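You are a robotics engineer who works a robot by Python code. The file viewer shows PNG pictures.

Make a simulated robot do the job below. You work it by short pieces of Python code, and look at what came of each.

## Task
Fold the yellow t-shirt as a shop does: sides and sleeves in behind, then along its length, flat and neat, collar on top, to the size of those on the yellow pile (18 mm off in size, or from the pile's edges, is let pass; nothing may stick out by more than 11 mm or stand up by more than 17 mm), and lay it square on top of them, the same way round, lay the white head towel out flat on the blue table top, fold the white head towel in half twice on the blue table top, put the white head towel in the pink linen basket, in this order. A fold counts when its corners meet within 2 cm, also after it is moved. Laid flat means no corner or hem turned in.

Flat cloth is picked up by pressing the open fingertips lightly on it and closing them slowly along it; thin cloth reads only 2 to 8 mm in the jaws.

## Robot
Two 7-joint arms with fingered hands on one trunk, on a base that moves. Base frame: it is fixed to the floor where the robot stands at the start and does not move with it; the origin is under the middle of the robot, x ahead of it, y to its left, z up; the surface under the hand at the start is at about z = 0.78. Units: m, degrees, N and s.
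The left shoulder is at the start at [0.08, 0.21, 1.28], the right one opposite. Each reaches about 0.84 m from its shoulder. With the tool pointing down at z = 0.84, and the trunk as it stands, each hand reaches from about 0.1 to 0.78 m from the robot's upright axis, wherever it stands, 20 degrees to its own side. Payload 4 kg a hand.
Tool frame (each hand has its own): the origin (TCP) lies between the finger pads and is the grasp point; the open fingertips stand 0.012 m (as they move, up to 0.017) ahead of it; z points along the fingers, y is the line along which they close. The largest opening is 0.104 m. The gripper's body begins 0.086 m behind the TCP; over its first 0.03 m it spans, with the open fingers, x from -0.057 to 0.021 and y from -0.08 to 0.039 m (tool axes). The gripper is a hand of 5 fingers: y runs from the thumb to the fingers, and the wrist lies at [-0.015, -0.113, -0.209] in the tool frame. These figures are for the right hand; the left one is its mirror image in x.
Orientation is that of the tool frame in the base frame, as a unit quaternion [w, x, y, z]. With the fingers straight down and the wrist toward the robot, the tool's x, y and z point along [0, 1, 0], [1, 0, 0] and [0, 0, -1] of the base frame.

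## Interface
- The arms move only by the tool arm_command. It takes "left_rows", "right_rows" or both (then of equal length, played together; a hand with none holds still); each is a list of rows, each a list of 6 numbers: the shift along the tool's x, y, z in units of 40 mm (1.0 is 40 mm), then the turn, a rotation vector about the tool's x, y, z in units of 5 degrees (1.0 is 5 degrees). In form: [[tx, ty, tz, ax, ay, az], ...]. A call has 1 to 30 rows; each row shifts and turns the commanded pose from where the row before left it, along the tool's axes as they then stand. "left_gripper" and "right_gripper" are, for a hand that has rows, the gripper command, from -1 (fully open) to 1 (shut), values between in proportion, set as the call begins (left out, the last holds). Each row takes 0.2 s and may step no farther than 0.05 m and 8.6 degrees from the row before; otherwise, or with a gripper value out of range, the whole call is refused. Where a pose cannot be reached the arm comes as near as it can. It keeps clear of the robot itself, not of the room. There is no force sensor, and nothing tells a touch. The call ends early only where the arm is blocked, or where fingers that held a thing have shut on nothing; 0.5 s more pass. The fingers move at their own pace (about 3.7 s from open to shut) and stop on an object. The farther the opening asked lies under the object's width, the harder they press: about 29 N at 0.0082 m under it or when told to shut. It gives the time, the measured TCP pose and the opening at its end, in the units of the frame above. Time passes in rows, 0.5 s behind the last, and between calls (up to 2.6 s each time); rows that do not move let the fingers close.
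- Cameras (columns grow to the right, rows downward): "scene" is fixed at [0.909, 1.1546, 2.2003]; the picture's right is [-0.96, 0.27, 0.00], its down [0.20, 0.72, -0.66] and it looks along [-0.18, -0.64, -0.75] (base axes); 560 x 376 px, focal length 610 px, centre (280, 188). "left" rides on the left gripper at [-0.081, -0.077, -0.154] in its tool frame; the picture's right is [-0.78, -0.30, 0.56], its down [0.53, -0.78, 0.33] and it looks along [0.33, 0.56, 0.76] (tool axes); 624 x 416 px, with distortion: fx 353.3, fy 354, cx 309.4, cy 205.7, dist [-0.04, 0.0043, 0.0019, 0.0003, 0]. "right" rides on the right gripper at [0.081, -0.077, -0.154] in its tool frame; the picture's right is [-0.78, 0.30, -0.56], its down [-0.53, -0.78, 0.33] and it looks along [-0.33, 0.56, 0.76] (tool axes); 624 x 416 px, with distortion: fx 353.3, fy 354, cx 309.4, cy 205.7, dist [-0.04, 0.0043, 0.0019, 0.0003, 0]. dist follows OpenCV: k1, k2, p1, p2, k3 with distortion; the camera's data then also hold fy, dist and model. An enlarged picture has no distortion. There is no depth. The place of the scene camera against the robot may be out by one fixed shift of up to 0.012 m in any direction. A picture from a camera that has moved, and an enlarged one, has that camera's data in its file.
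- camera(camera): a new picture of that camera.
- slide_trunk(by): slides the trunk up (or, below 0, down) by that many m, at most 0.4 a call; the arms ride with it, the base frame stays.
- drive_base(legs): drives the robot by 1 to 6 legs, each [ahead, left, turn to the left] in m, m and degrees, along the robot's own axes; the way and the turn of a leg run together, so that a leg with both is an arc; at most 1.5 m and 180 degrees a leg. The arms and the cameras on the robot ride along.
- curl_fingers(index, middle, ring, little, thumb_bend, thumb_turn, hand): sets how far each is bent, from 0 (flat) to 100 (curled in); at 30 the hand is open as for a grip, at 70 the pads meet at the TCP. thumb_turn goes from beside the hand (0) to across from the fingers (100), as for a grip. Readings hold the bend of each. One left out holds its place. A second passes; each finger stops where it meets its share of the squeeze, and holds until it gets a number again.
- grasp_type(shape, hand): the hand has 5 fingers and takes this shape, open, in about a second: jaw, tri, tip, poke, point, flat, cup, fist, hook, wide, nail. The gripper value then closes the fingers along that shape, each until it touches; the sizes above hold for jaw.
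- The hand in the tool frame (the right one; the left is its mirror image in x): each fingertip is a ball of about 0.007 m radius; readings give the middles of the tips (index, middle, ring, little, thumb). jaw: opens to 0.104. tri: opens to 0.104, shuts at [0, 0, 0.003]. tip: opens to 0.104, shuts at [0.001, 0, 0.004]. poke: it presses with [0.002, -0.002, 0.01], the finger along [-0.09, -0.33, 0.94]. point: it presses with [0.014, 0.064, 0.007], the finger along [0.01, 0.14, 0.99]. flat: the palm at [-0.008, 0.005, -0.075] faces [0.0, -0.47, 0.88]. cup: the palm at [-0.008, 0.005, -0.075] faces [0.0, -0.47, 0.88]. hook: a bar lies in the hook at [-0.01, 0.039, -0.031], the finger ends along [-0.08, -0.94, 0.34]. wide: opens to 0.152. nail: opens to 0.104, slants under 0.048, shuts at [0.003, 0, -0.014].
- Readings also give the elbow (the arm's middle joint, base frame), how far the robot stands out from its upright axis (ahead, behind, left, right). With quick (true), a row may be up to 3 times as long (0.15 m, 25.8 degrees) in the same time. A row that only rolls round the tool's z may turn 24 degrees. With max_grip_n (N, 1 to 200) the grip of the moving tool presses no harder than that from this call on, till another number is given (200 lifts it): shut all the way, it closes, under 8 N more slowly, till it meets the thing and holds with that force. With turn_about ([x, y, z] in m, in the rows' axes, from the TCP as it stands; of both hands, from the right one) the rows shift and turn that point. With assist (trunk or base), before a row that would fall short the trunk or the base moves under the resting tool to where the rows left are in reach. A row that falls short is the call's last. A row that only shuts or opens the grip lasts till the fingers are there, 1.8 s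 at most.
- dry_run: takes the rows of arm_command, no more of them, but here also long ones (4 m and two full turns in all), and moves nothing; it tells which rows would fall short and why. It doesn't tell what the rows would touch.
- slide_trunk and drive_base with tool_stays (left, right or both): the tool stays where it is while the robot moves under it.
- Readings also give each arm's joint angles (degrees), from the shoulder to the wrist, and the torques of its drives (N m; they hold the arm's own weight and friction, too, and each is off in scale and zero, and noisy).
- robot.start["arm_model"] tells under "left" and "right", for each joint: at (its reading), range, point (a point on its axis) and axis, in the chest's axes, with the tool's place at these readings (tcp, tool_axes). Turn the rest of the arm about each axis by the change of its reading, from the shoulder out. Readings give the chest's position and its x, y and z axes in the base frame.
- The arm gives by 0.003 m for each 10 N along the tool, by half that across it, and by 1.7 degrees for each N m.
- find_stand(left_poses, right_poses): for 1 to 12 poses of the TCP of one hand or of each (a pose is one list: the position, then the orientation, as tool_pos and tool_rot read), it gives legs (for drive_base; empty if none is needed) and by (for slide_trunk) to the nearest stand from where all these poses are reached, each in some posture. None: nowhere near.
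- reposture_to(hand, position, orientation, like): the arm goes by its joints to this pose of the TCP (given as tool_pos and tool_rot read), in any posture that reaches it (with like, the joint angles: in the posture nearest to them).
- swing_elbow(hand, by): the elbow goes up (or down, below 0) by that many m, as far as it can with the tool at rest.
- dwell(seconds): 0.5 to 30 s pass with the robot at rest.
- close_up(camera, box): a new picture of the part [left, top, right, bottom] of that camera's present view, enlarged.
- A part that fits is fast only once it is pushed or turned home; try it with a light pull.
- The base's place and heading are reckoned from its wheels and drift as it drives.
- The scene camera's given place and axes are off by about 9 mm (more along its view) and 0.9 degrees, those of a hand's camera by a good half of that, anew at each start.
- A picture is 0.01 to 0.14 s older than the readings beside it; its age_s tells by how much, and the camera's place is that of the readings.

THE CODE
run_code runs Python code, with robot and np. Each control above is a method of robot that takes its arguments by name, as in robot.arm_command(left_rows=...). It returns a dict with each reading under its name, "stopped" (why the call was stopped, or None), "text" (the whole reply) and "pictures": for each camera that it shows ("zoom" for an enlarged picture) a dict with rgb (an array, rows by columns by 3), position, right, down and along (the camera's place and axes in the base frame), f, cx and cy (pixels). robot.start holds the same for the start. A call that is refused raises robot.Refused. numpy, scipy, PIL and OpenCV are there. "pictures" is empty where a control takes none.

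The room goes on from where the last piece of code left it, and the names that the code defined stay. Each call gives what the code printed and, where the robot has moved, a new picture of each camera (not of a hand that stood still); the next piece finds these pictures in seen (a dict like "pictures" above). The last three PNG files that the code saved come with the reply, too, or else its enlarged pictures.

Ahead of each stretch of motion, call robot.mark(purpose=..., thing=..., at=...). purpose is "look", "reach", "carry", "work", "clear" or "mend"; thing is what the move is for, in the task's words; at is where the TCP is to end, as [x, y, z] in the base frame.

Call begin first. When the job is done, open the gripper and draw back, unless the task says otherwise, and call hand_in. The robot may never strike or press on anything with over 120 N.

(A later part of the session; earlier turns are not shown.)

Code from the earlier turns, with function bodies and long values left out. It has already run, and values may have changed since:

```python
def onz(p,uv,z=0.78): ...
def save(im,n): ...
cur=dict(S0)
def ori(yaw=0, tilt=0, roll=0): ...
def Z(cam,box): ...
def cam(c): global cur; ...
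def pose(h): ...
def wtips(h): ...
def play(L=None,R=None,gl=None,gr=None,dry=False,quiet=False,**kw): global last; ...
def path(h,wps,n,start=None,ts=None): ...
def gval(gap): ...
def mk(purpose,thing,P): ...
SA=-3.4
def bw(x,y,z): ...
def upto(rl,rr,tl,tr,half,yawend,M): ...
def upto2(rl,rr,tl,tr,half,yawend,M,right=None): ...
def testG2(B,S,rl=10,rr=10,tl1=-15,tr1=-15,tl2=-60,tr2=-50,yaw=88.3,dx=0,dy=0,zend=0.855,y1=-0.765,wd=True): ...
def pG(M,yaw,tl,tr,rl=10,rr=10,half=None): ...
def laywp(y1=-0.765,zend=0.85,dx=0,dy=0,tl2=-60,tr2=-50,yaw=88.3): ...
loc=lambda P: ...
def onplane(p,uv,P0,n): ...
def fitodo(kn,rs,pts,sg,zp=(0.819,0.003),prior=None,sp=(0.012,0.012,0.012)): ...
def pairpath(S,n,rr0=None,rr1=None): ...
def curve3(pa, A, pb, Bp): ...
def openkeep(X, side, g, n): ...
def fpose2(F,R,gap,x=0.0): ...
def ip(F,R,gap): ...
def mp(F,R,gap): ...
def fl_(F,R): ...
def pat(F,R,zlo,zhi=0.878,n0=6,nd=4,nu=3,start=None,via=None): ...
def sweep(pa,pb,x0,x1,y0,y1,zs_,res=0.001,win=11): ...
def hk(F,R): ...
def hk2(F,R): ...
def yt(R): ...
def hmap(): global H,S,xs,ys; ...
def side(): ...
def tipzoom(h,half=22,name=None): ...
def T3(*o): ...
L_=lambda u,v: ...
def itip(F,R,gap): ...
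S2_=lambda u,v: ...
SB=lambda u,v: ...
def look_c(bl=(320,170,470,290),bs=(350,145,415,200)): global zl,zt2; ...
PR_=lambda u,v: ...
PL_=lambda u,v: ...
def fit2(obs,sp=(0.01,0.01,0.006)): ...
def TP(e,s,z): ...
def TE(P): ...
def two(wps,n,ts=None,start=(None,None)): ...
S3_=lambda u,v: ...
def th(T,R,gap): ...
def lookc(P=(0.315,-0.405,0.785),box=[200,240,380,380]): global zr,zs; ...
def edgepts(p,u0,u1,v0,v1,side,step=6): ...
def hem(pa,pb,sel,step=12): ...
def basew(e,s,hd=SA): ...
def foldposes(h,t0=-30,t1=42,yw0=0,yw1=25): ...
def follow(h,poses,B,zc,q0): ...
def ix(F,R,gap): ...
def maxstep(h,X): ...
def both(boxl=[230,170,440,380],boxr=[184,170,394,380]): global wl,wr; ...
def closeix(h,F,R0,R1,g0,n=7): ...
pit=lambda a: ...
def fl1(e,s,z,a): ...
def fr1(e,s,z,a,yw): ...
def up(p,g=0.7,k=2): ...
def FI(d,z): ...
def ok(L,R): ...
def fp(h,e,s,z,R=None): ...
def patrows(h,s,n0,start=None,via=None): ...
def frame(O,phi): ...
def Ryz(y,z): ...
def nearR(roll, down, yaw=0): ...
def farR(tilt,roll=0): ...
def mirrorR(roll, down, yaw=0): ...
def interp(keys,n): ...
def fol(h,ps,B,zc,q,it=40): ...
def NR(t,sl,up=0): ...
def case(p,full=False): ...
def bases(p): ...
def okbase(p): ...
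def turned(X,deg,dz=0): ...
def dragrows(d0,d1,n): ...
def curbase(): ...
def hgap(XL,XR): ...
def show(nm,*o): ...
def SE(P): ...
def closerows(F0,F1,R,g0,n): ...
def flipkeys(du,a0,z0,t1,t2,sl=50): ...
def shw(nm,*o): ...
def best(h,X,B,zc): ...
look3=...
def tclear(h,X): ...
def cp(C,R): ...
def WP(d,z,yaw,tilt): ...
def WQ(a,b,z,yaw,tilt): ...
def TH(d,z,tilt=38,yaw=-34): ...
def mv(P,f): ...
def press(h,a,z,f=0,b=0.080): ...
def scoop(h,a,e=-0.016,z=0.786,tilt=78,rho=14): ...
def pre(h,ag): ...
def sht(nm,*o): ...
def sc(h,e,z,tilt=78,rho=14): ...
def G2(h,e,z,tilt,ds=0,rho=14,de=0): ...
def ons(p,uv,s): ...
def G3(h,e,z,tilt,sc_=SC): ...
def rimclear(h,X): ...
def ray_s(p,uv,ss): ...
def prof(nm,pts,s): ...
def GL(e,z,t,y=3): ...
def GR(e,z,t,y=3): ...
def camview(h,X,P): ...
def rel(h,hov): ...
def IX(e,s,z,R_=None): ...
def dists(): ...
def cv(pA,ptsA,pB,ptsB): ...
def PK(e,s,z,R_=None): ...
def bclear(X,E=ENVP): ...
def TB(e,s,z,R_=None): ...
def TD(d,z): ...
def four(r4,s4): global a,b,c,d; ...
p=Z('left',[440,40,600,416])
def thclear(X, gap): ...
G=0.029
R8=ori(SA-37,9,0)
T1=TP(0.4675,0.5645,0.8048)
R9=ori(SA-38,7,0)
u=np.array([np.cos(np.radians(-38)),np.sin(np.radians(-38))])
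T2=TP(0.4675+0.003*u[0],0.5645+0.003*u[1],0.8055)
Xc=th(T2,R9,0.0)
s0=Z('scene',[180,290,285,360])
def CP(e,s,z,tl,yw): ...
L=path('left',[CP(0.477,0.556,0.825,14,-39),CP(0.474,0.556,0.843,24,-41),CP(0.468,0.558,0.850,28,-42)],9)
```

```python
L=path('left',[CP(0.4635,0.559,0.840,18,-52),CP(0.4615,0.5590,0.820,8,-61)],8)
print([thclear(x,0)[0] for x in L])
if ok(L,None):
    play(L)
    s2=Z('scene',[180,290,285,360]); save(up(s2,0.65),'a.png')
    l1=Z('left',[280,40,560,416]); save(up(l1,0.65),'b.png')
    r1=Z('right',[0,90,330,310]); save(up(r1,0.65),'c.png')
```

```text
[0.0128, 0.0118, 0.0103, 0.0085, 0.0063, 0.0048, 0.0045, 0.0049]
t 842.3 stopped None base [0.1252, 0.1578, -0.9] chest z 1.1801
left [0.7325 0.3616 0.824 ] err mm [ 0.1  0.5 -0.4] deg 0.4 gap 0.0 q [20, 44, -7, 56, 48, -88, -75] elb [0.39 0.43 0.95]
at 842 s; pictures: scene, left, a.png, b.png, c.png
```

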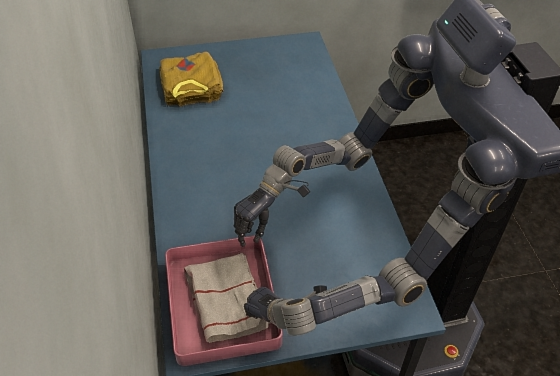

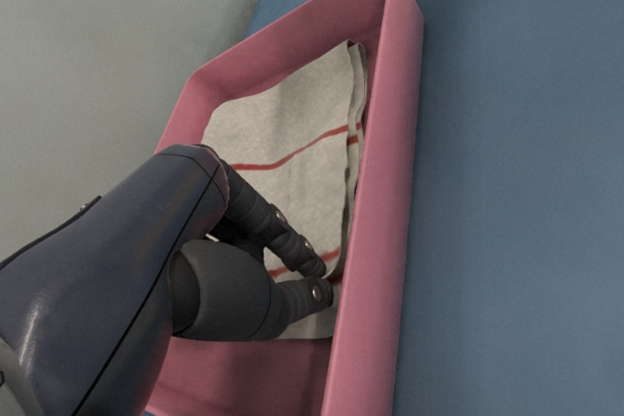

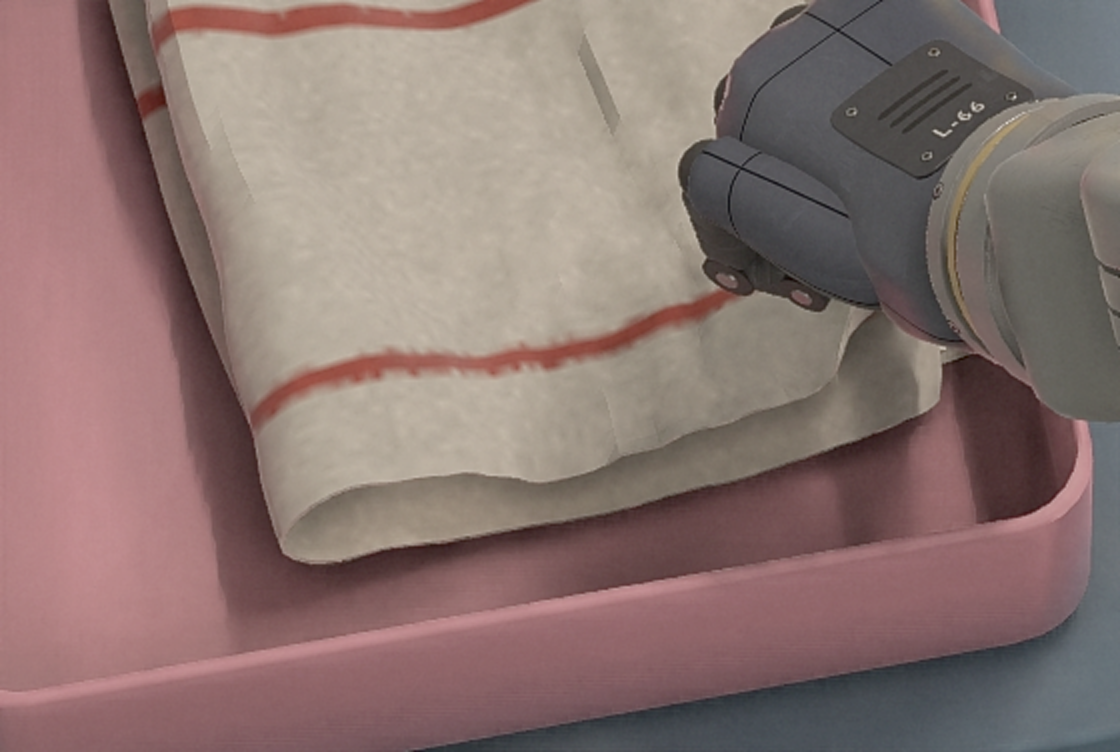

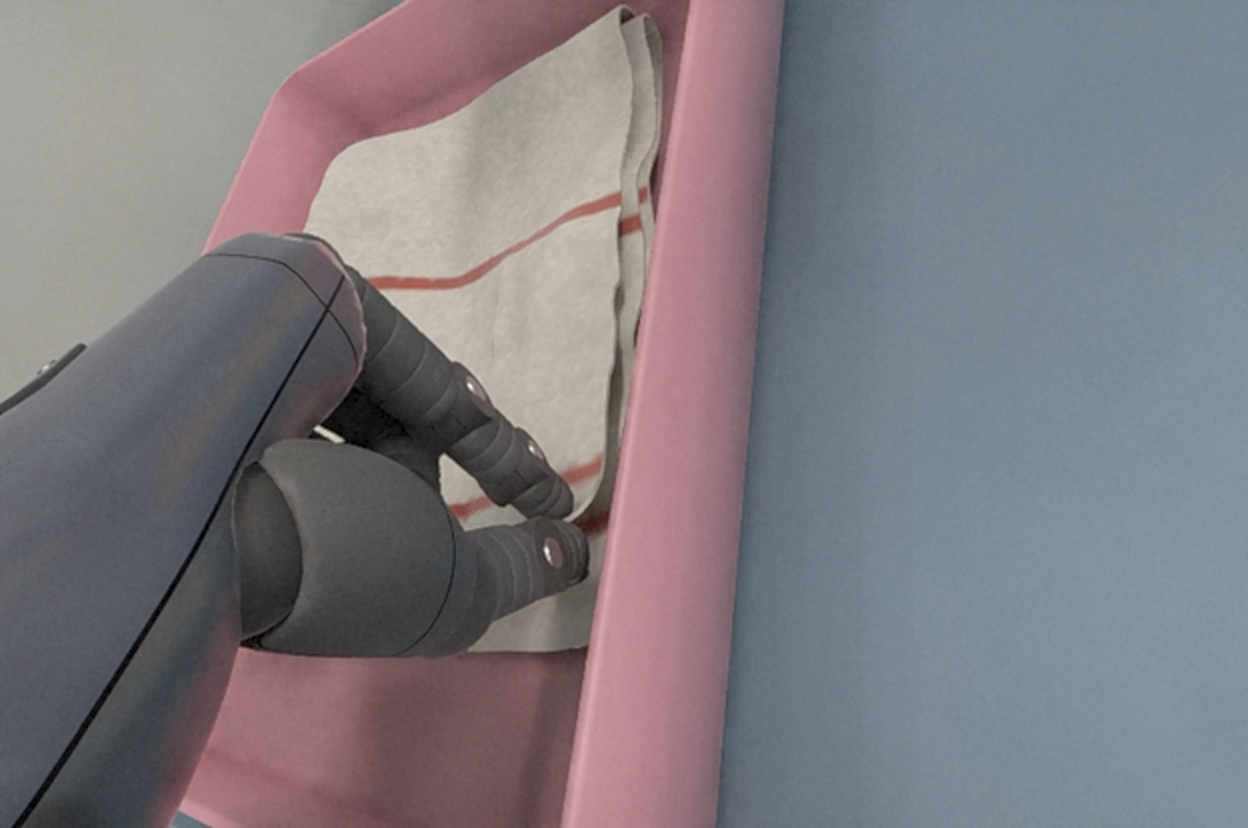

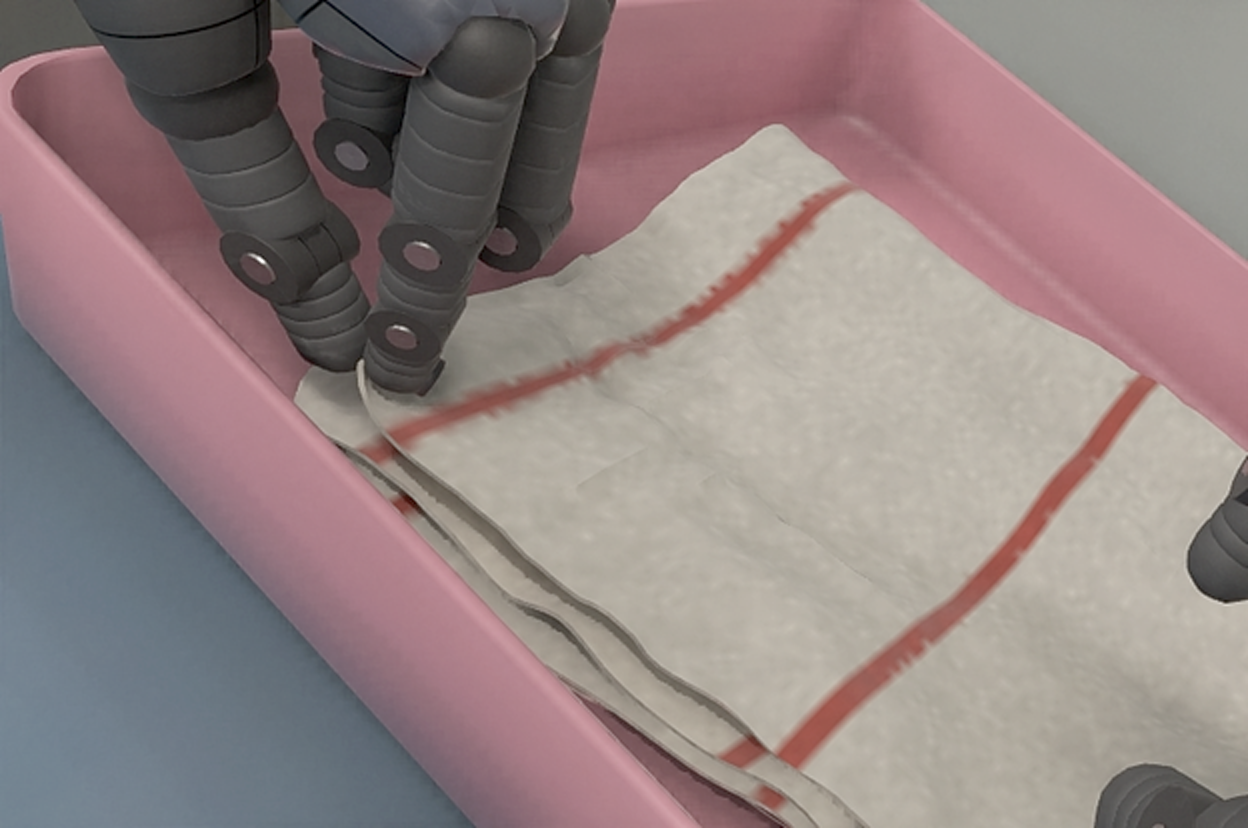

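```python
f=lambda pic,uv,z: np.round(TE(onz(pic,np.array(uv)/2,z))[:2],4)
print('before RO',[f(p,uv,0.793) for uv in [(976,315),(967,450),(968,520),(955,610),(940,690)]])
print('before RI',[f(p,uv,0.791) for uv in [(1015,358),(1008,450),(990,540),(978,630),(962,715)]])
print('before LB',[f(p,uv,0.788) for uv in [(1031,322),(1026,450),(1022,540),(1022,630),(1020,730)]])
print('now RO',[f(l1,uv,z) for uv,z in [((620,200),0.793),((617,280),0.795),((613,370),0.797),((604,440),0.80)]])
print('now RI',[f(l1,uv,0.791) for uv in [(641,222),(642,280),(635,340)]], f(l1,(648,193),0.788))
print('now RO r',[f(r1,uv,z) for uv,z in [((775,752),0.793),((690,690),0.794),((600,610),0.796),((500,540),0.798),((390,440),0.803)]])
print('now RI r',[f(r1,uv,0.791) for uv in [(722,762),(620,680),(520,600),(440,520),(365,455)]])
print(sht('ROstripe2',(r1,(778,757)),(l1,(620,200))), sht('ROstripe1',(r1,(392,438)),(l1,(602,468))))
```

```text
before RO [array([0.4836, 0.4317]), array([0.4747, 0.4755]), array([0.4693, 0.4951]), array([0.4661, 0.5188]), array([0.4642, 0.5385])]
before RI [array([0.4708, 0.4443]), array([0.4657, 0.4727]), array([0.4637, 0.4984]), array([0.4607, 0.5214]), array([0.4589, 0.5417])]
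before LB [array([0.4706, 0.4301]), array([0.4626, 0.4706]), array([0.4578, 0.4954]), array([0.4527, 0.5175]), array([0.448 , 0.5396])]
now RO [array([0.4809, 0.4325]), array([0.4746, 0.4692]), array([0.4688, 0.5046]), array([0.4657, 0.5291])]
now RI [array([0.4717, 0.4435]), array([0.4675, 0.4684]), array([0.4665, 0.4912])] [0.4728 0.4282]
now RO r [array([0.4815, 0.4441]), array([0.477 , 0.4664]), array([0.4739, 0.4927]), array([0.4676, 0.5181]), array([0.4627, 0.5495])]
now RI r [array([0.4724, 0.4497]), array([0.4689, 0.4781]), array([0.4653, 0.5065]), array([0.4648, 0.5336]), array([0.4628, 0.5573])]
ROstripe2 [0.4755 0.4401 0.801 ] [0.6 0.6]
ROstripe1 [0.4573 0.5423 0.812 ] [0.9 0.9]
[0.7373 0.2411 0.801 ] [0.7252 0.3442 0.812 ]
at 842 s; pictures: none, as the robot has not moved
```

```python
L=path('left',[CP(0.474,0.548,0.838,22,-51),CP(0.497,0.529,0.847,39,-44),CP(0.520,0.509,0.846,49,-42)],13)
print([thclear(x,0)[0] for x in L], min(hgap(x,pose('right')) for x in L))
if ok(L,None):
    mk('mend','top corner of the white head towel',L[-1][0])
    play(L)
    s2=Z('scene',[180,290,285,360]); save(up(s2,0.65),'a.png')
    r1=Z('right',[30,100,240,240]); save(up(r1,0.65),'c.png')
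```

```text
[0.0054, 0.0065, 0.0087, 0.0116, 0.0149, 0.0191, 0.0209, 0.0205, 0.0203, 0.0199, 0.0171, 0.0155, 0.0139] 0.12284324693662436
t 845.3 stopped None base [0.1252, 0.1578, -0.9] chest z 1.1801
left [0.7857 0.3115 0.8488] err mm [ 0.3  1.  -0.8] deg 0.3 gap 0.0 q [12, 30, 11, 55, 83, -64, -94] elb [0.34 0.39 0.91]
at 845 s; pictures: scene, left, a.png, c.png
```

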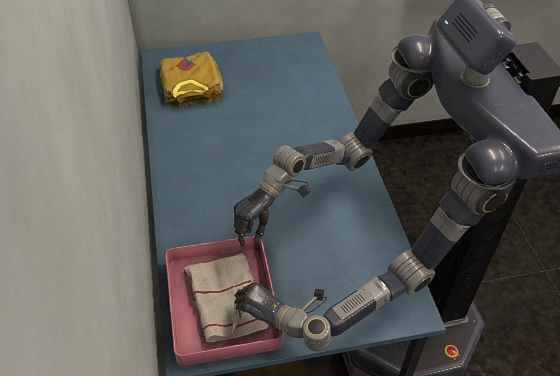

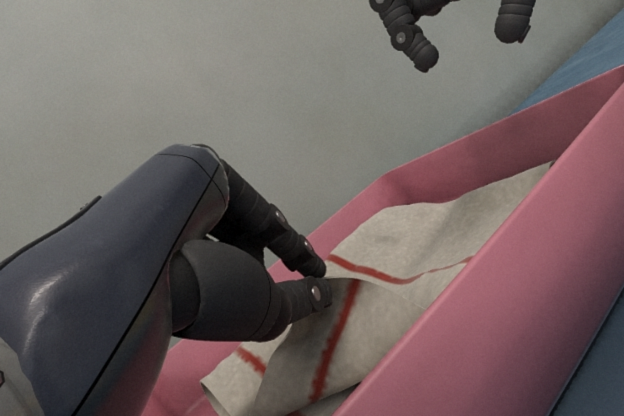

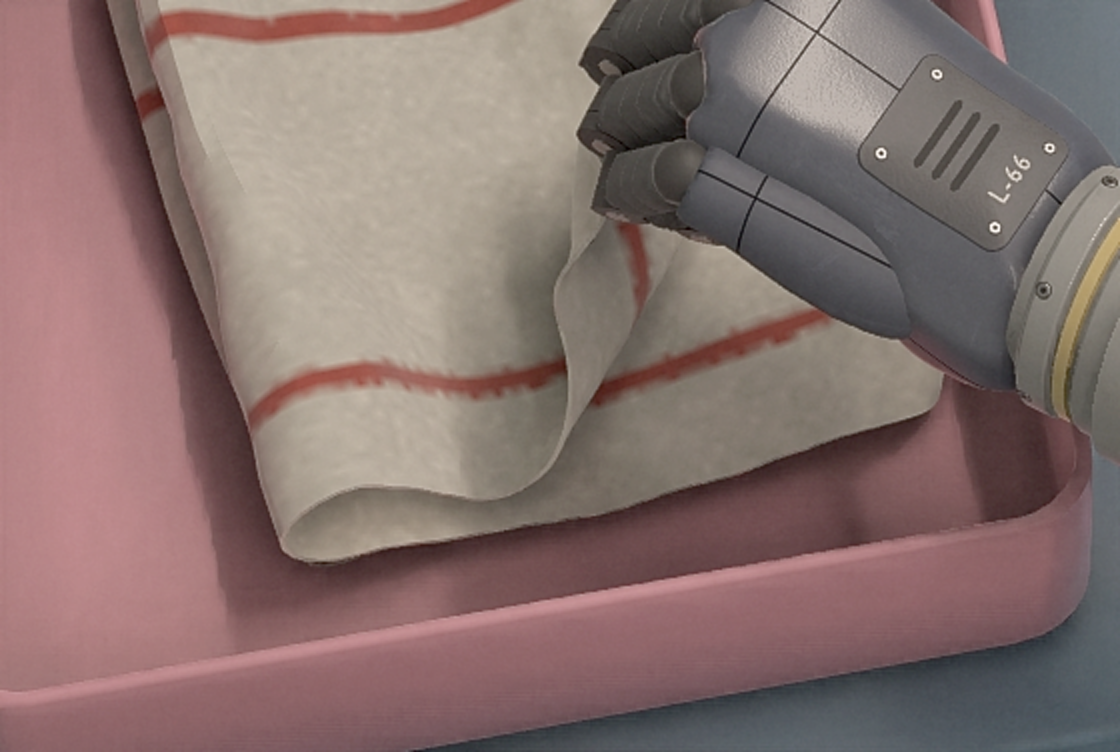

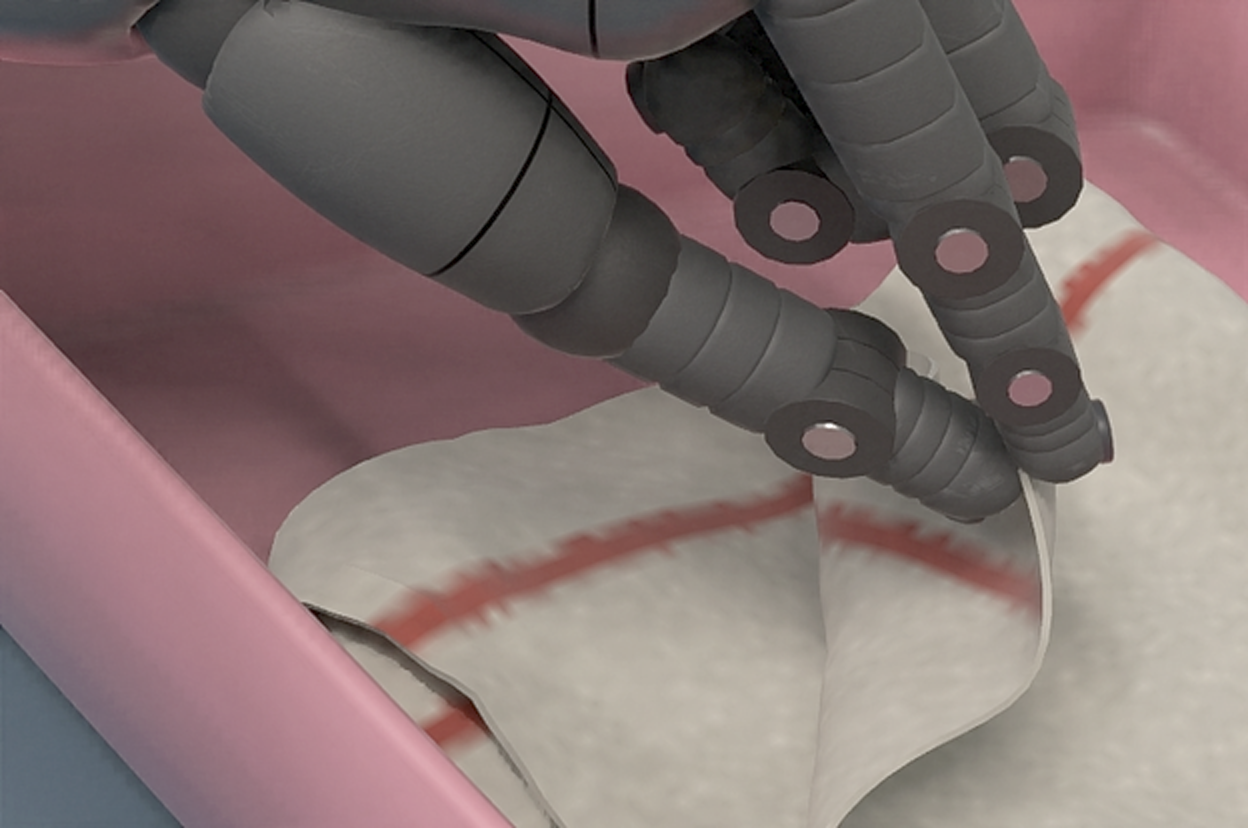

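```python
L=path('left',[CP(0.532,0.492,0.840,49,-43)],6)
print([thclear(x,0) for x in L][-1], min(hgap(x,pose('right')) for x in L))
if ok(L,None):
    play(L)
    s2=Z('scene',[180,290,285,360]); save(up(s2,0.65),'a.png')
    r1=Z('right',[90,130,300,270]); save(up(r1,0.65),'c.png')
    l1=Z('left',[200,220,440,380]); save(up(l1,0.65),'b.png')
```

```text
(0.0037, 6) 0.11197788688131073
t 846.8 stopped None base [0.1252, 0.1578, -0.9] chest z 1.1801
left [0.7969 0.2934 0.8437] err mm [0.4 0.6 0.1] deg 0.4 gap 0.0 q [10, 32, 11, 50, 84, -63, -97] elb [0.35 0.38 0.92]
at 847 s; pictures: scene, left, a.png, c.png, b.png
```

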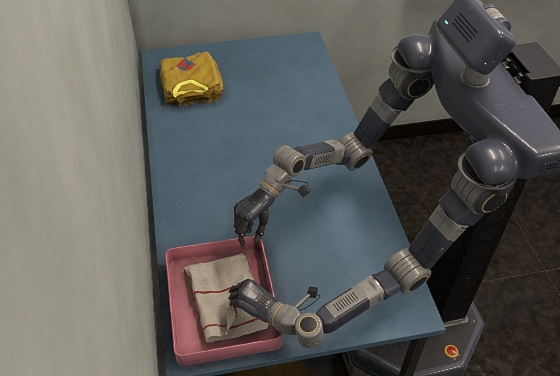

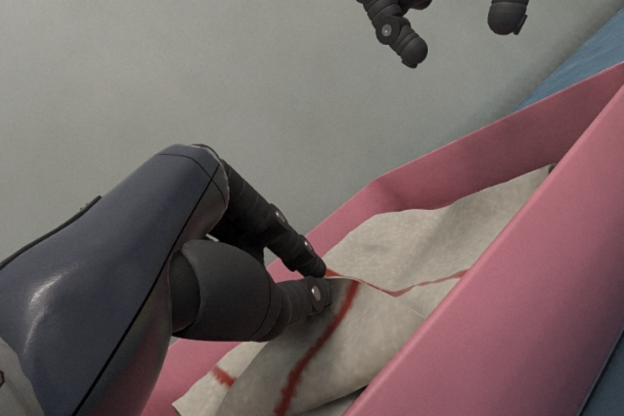

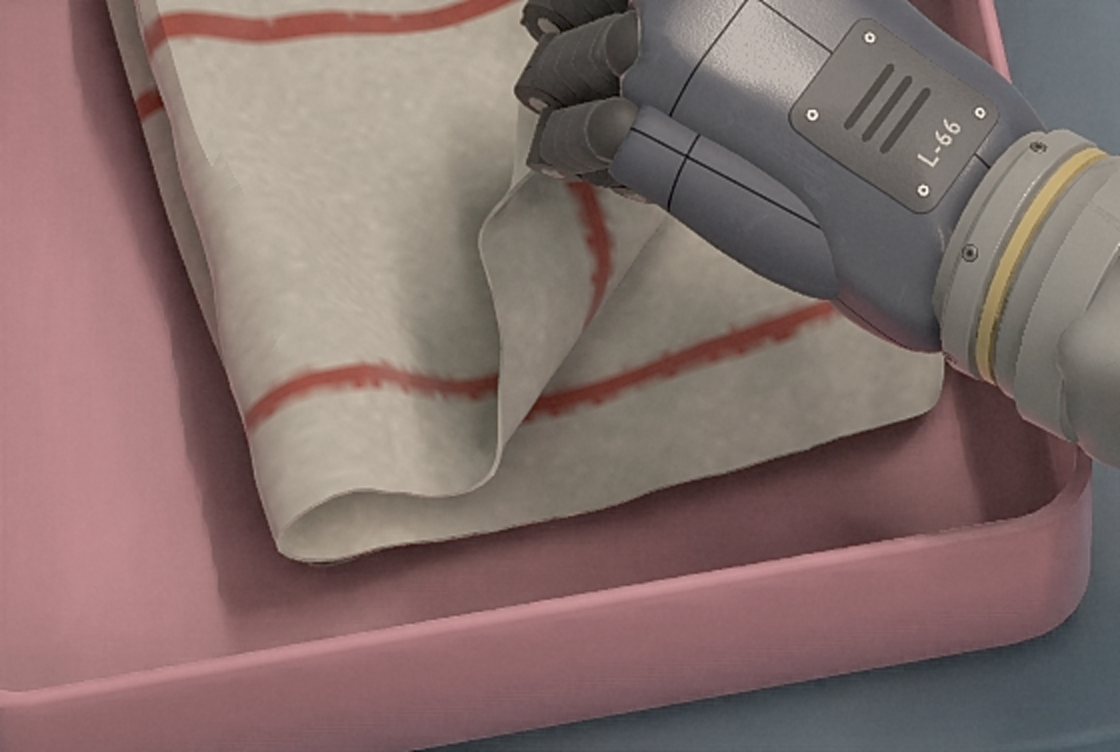

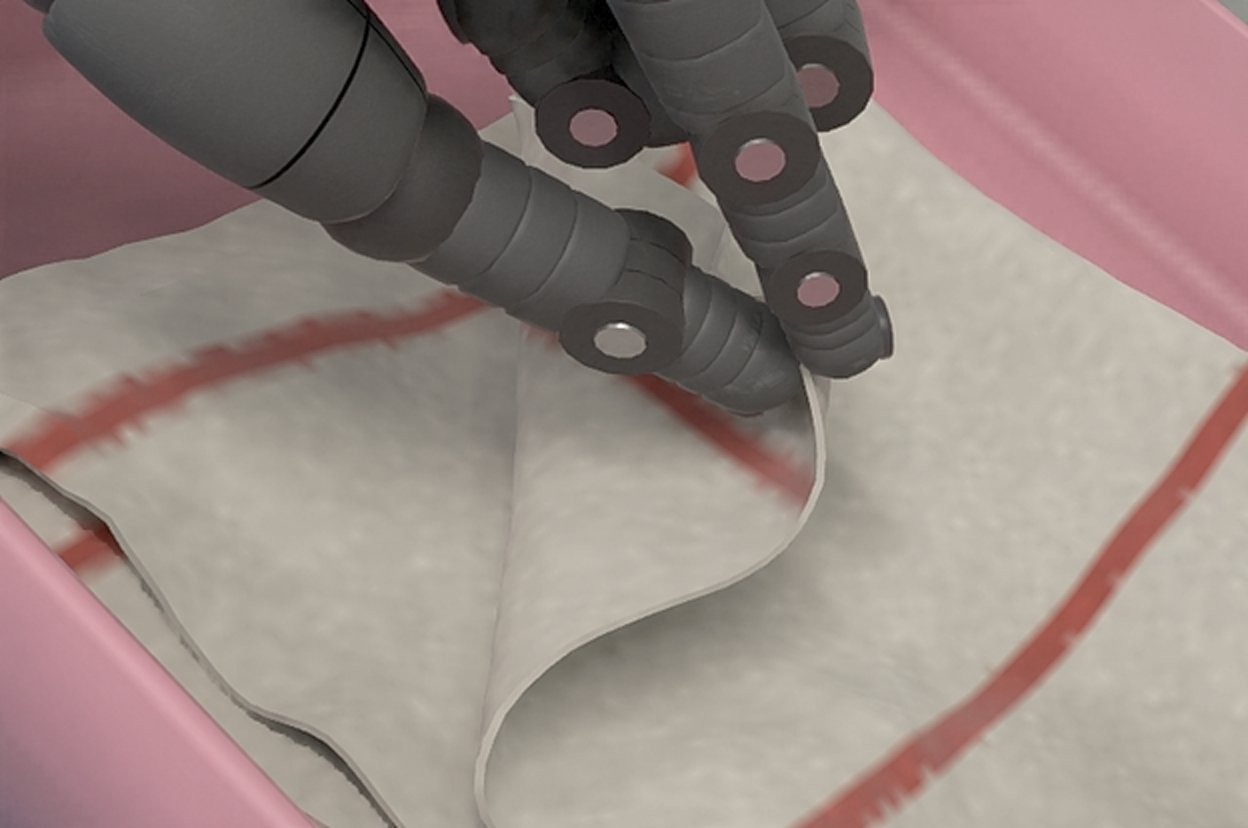

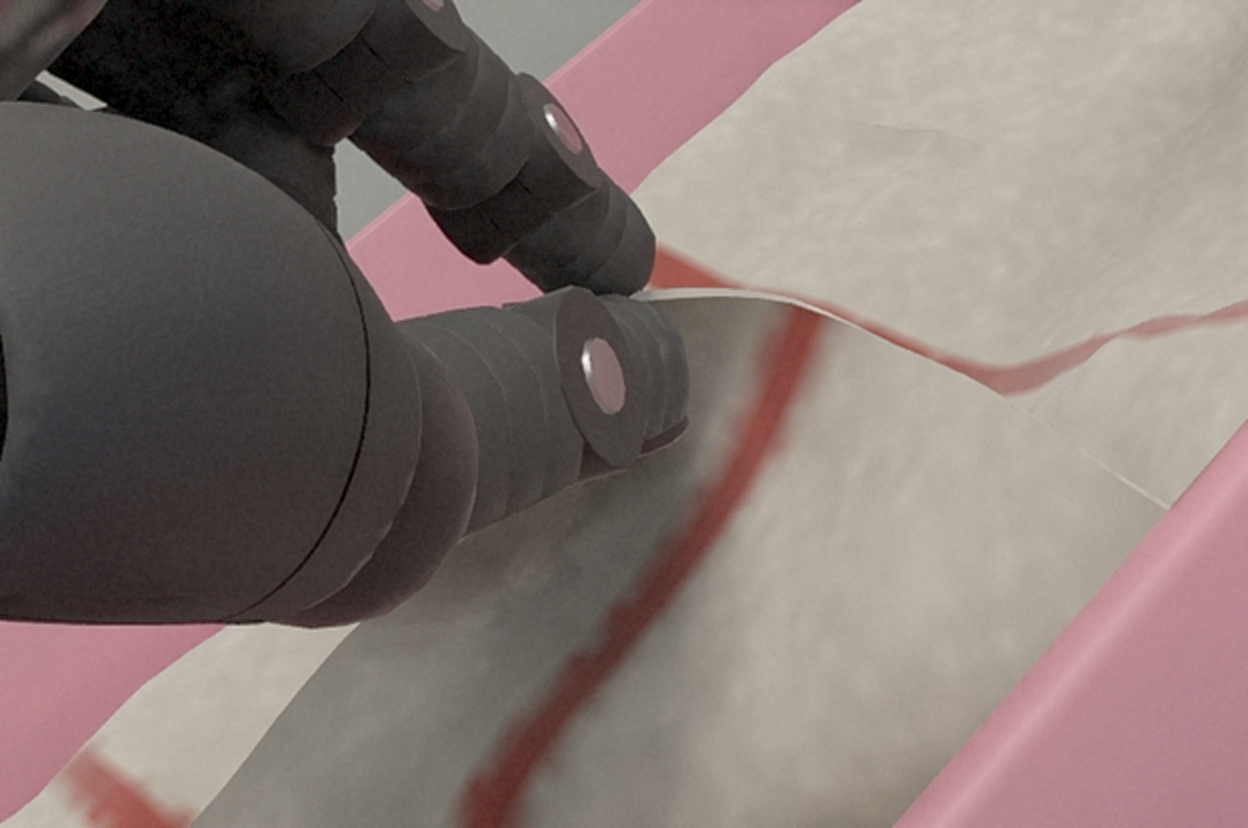

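```python
L=path('left',[CP(0.505,0.522,0.848,49,-43),CP(0.478,0.548,0.850,48,-44)],9)
print([thclear(x,0)[0] for x in L])
if ok(L,None):
    mk('mend','top corner of the white head towel',L[-1][0])
    play(L)
    s2=Z('scene',[180,290,285,360]); save(up(s2,0.65),'a.png')
    r1=Z('right',[0,90,330,310]); save(up(r1,0.65),'c.png')
    l1=Z('left',[240,140,540,340]); save(up(l1,0.65),'b.png')
```

```text
[0.0058, 0.0093, 0.0131, 0.0116, 0.0116, 0.0108, 0.0081, 0.0071, 0.007]
t 848.9 stopped None base [0.1252, 0.1578, -0.9] chest z 1.1801
left [0.7462 0.3528 0.8532] err mm [ 0.2  0.9 -0.4] deg 0.1 gap 0.0 q [18, 27, 12, 60, 80, -74, -92] elb [0.33 0.4  0.9 ]
at 849 s; pictures: scene, left, a.png, c.png, b.png
```

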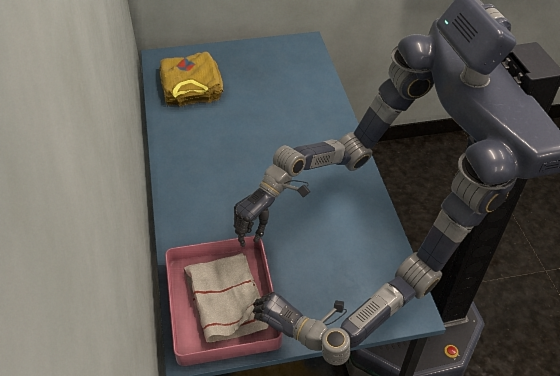

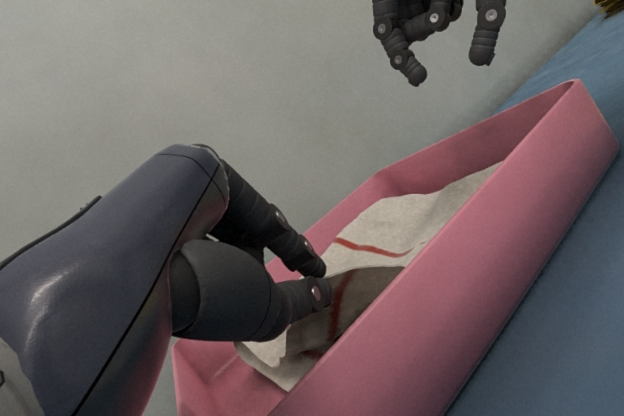

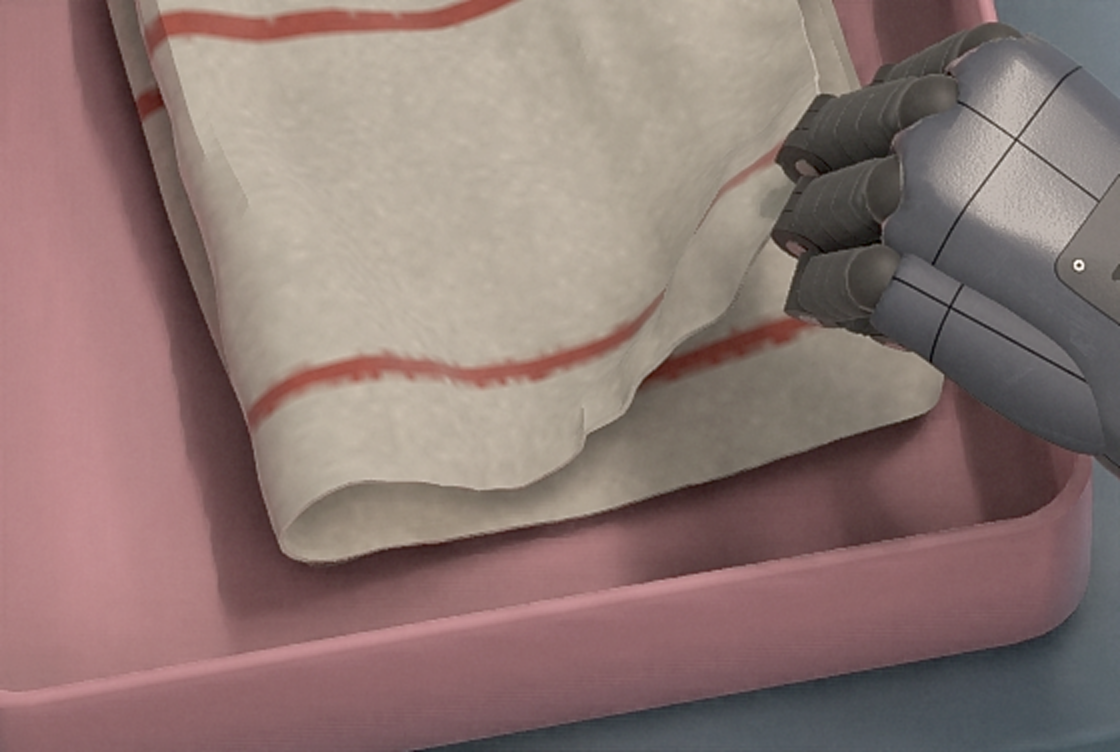

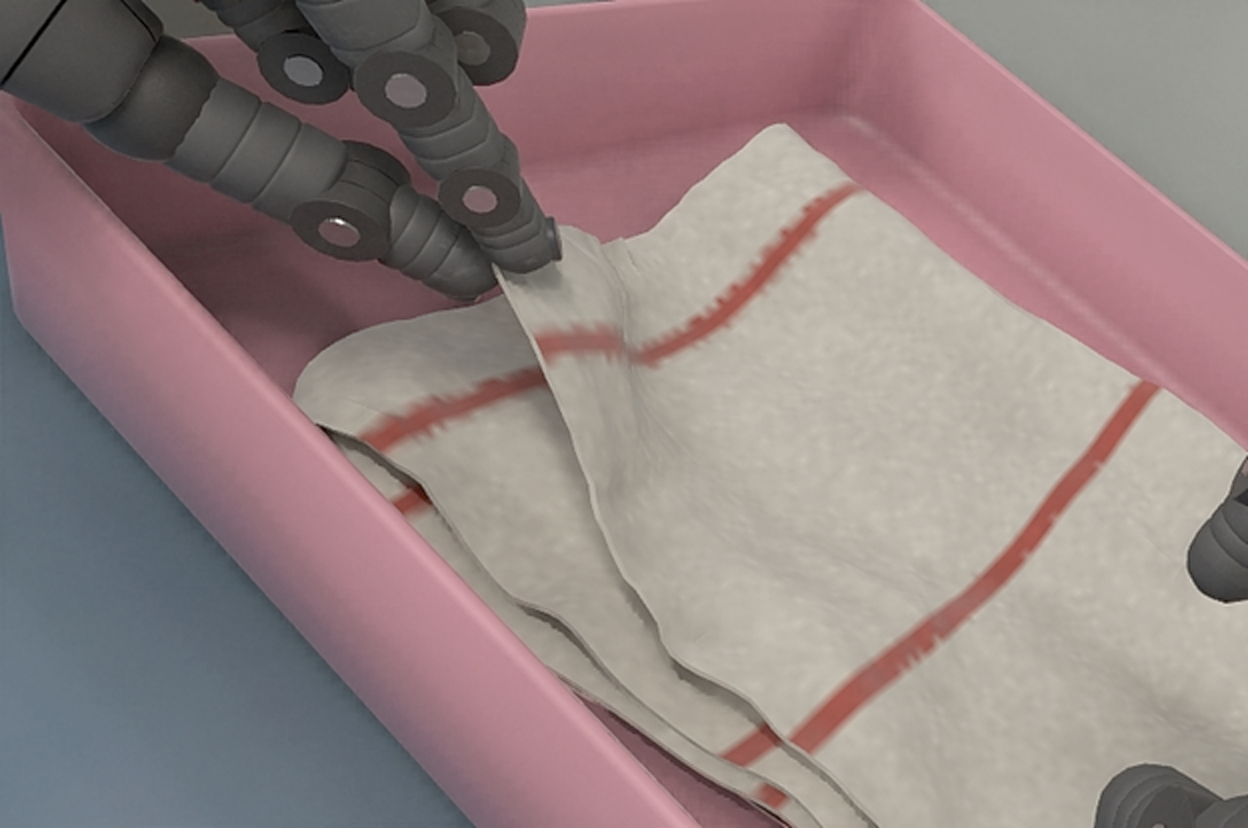

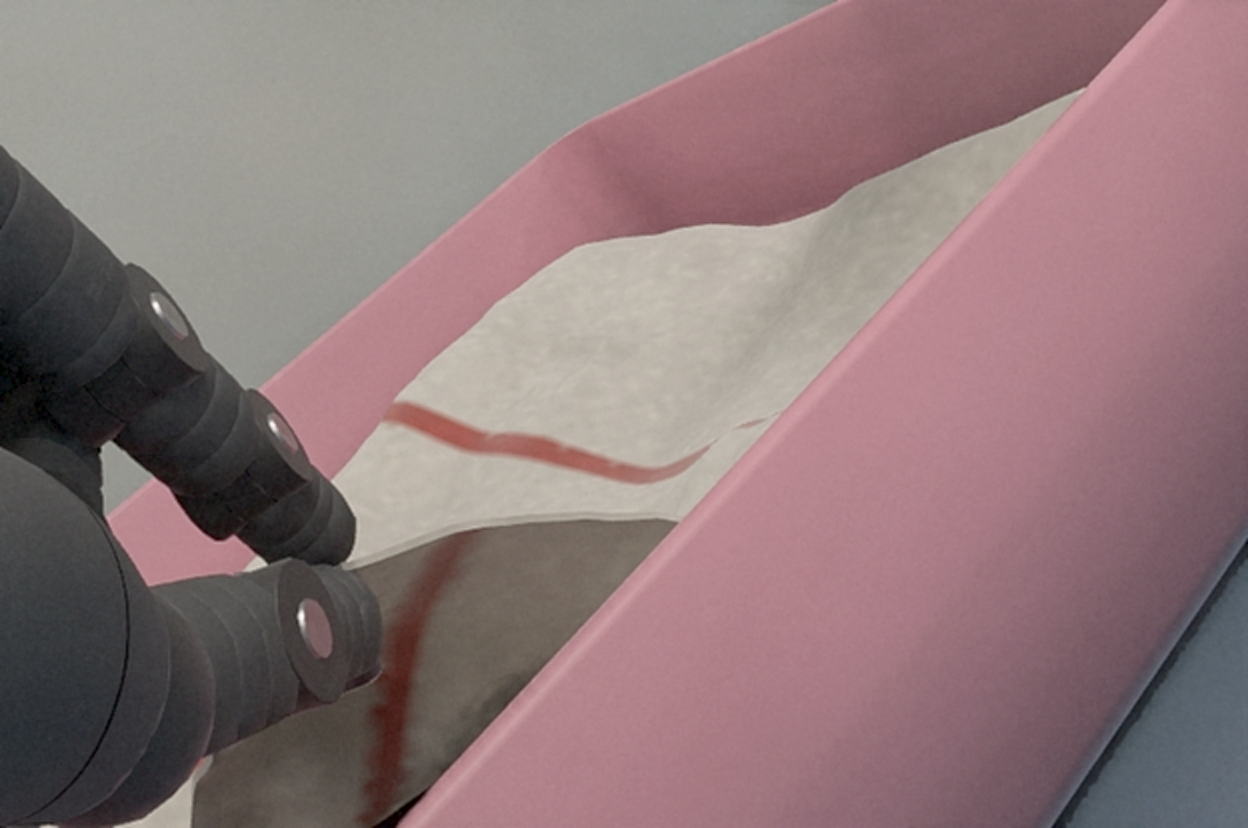

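```python
L=path('left',[CP(0.466,0.553,0.854,48,-44),CP(0.4565,0.554,0.857,48,-44)],6)
print([thclear(x,0)[0] for x in L])
if ok(L,None):
    play(L)
    s3=Z('scene',[180,290,285,360]); save(up(s3,0.65),'a.png')
    r1=Z('right',[0,90,330,310]); save(up(r1,0.65),'c.png')
```

```text
[0.0077, 0.009, 0.0083, 0.0068, 0.0065, 0.0068]
t 850.5 stopped None base [0.1252, 0.1578, -0.9] chest z 1.1801
left [0.7251 0.3601 0.8604] err mm [ 0.2  1.  -0.2] deg 0.1 gap 0.0 q [19, 24, 12, 66, 80, -77, -89] elb [0.31 0.4  0.9 ]
at 851 s; pictures: scene, left, a.png, c.png
```

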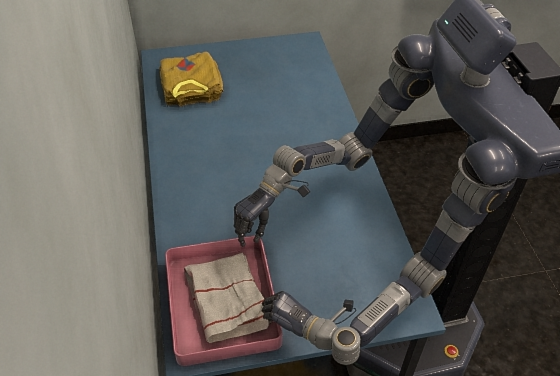

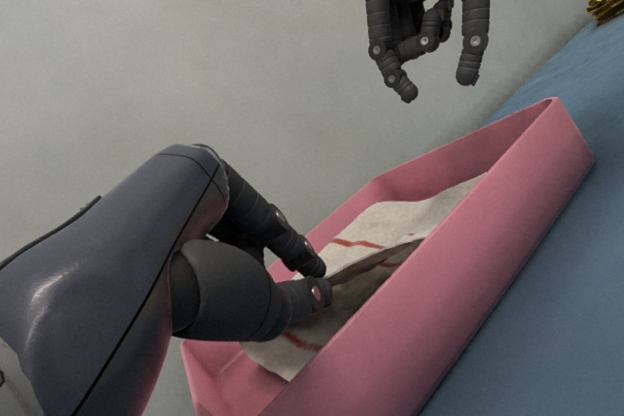

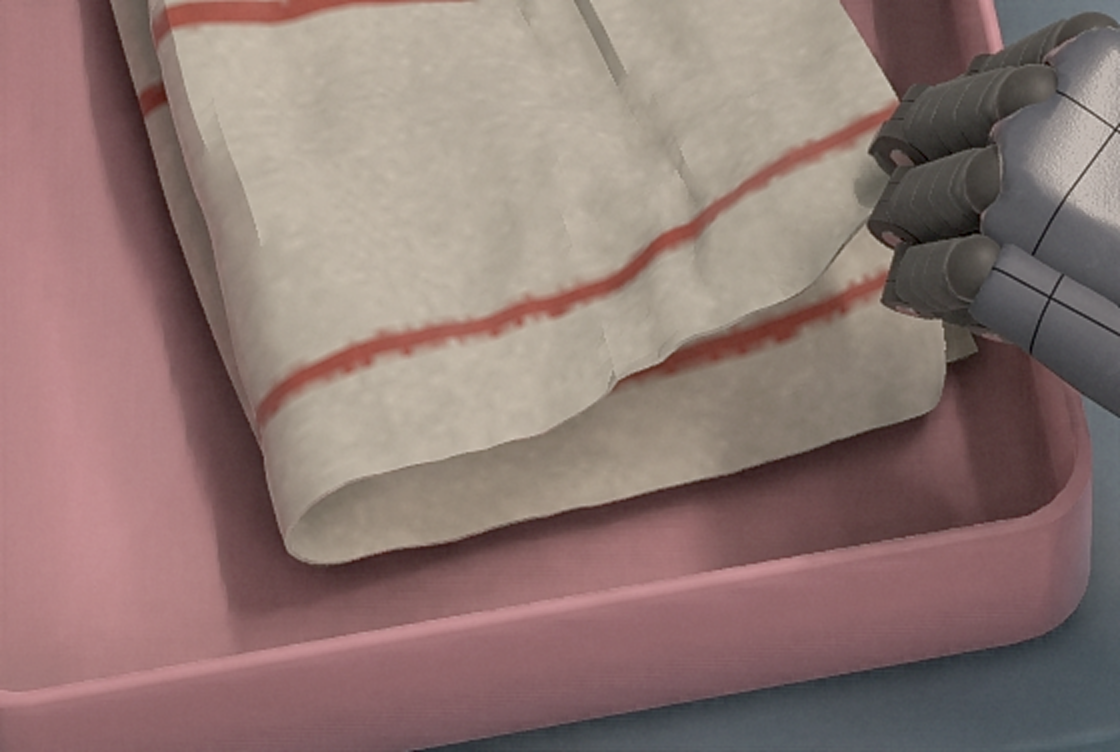

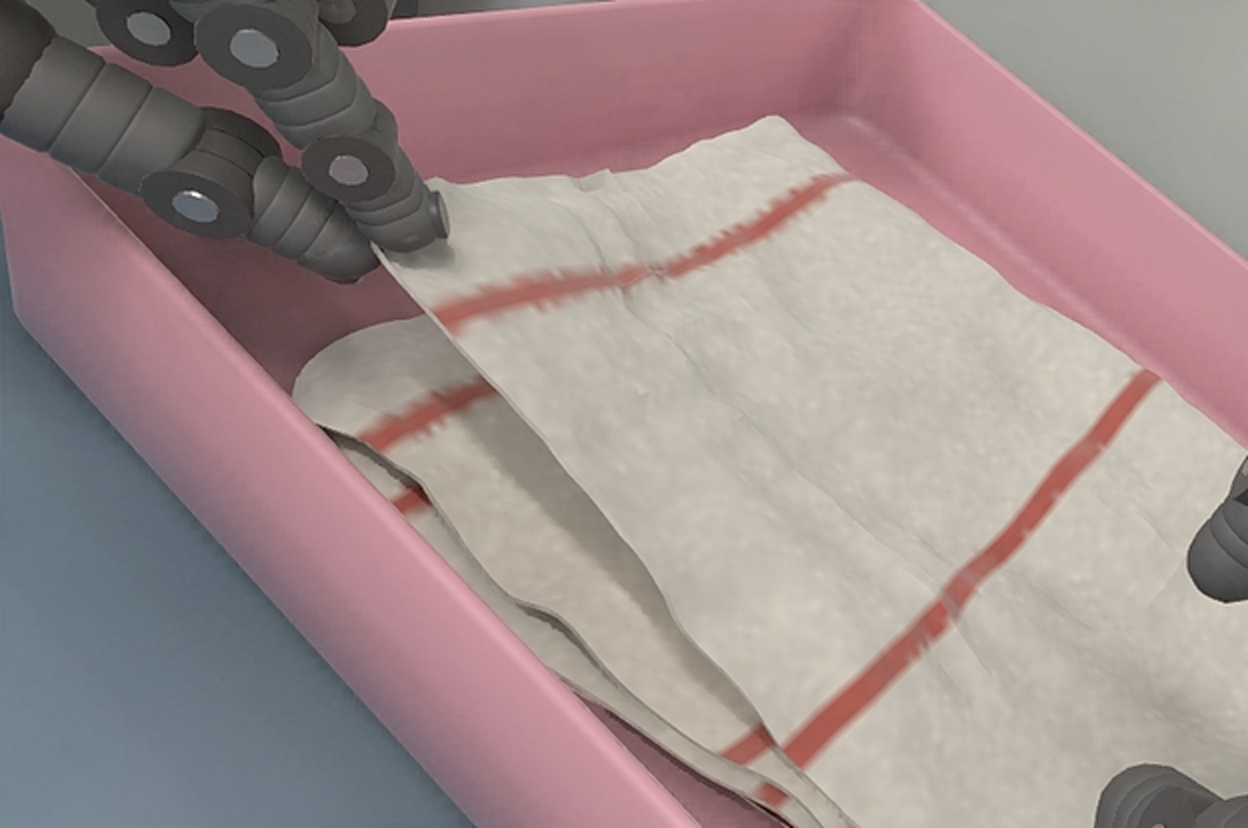

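```python
X=pose('left')
Lo=openkeep(X,-1,0.026,5)
Xe=(TP(0.43,0.585,0.915),ori(SA-42,35,0))
L=Lo+path('left',[(Lo[-1][0]-X[1].apply([0,0,0.025])+[0,0,0.004],X[1]),Xe],6,start=Lo[-1])
print([thclear(x,0.026)[0] for x in L], camview('left',Xe,TP(0.45,0.57,0.79)))
for e,s,z,tl,yw in [(0.50,0.60,0.92,10,-20),(0.50,0.60,0.90,14,-20),(0.52,0.62,0.93,5,-15),(0.50,0.56,0.92,0,-10),(0.49,0.52,0.92,-5,0),(0.50,0.63,0.92,5,-40)]:
    Y=(TP(e,s,z),ori(SA+yw,tl,0)); print((e,s,z,tl,yw),camview('left',Y,TP(0.45,0.57,0.79)))
```

```text
[0.0026, 0.0045, 0.0065, 0.0086, 0.0097, 0.0183, 0.0293, 0.0398, 0.0491, 0.0546, 0.0565] (array([422., 368.]), array([0.263, 0.626, 0.997]), ('z at rim', 0.81))
(0.5, 0.6, 0.92, 10, -20) (array([494., 352.]), array([0.376, 0.559, 1.058]), ('z at rim', 0.855))
(0.5, 0.6, 0.9, 14, -20) (array([491., 357.]), array([0.367, 0.562, 1.031]), ('z at rim', 0.842))
(0.52, 0.62, 0.93, 5, -15) (array([535., 352.]), array([0.412, 0.565, 1.077]), ('z at rim', 0.926))
(0.5, 0.56, 0.92, 0, -10) (array([429., 366.]), array([0.41 , 0.494, 1.074]), ('z at rim', 0.918))
(0.49, 0.52, 0.92, -5, 0) (array([363., 361.]), array([0.427, 0.439, 1.08 ]), ('z at rim', 1.014))
(0.5, 0.63, 0.92, 5, -40) (array([500., 267.]), array([0.379, 0.626, 1.067]), ('z at rim', 0.86))
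at 851 s; pictures: none, as the robot has not moved
```

```python
Lo=openkeep(X,-1,0.026,3); Lo=[(P+[0,0,0.002],R_) for P,R_ in Lo]+[(Lo[-1][0]+[0,0,0.002],X[1])]*2
Xe=(TP(0.495,0.55,0.925),ori(SA-5,0,0))
L=Lo+path('left',[(Lo[-1][0]-X[1].apply([0,0,0.022])+[0,0,0.004],X[1]),(TP(0.45,0.565,0.912),ori(SA-30,32,0)),Xe],16,start=Lo[-1])
print([thclear(x,0.026)[0] for x in L][:10], camview('left',Xe,TP(0.45,0.57,0.79)), min(hgap(x,pose('right')) for x in L))
if ok(L,None):
    mk('clear','white head towel',Xe[0])
    play(L,gl=gval(0.026))
    cur['left']=cam('left'); look3(TP(0.455,0.570,0.793),hl=35)
```

```text
[0.0065, 0.0099, 0.0117, 0.0117, 0.0117, 0.0179, 0.026, 0.0325, 0.0389, 0.045] (array([411., 368.]), array([0.411, 0.476, 1.079]), ('z at rim', 0.924)) 0.07882955441793665
t 855.0 stopped None base [0.1252, 0.1578, -0.9] chest z 1.1801
left [0.7638 0.3501 0.9243] err mm [ 0.5  0.5 -0.7] deg 0.2 gap 0.0257 q [5, 45, -2, 79, 8, -87, -8] elb [0.41 0.38 0.95]
at 855 s; pictures: scene, left, a.png, b.png, c.png
```

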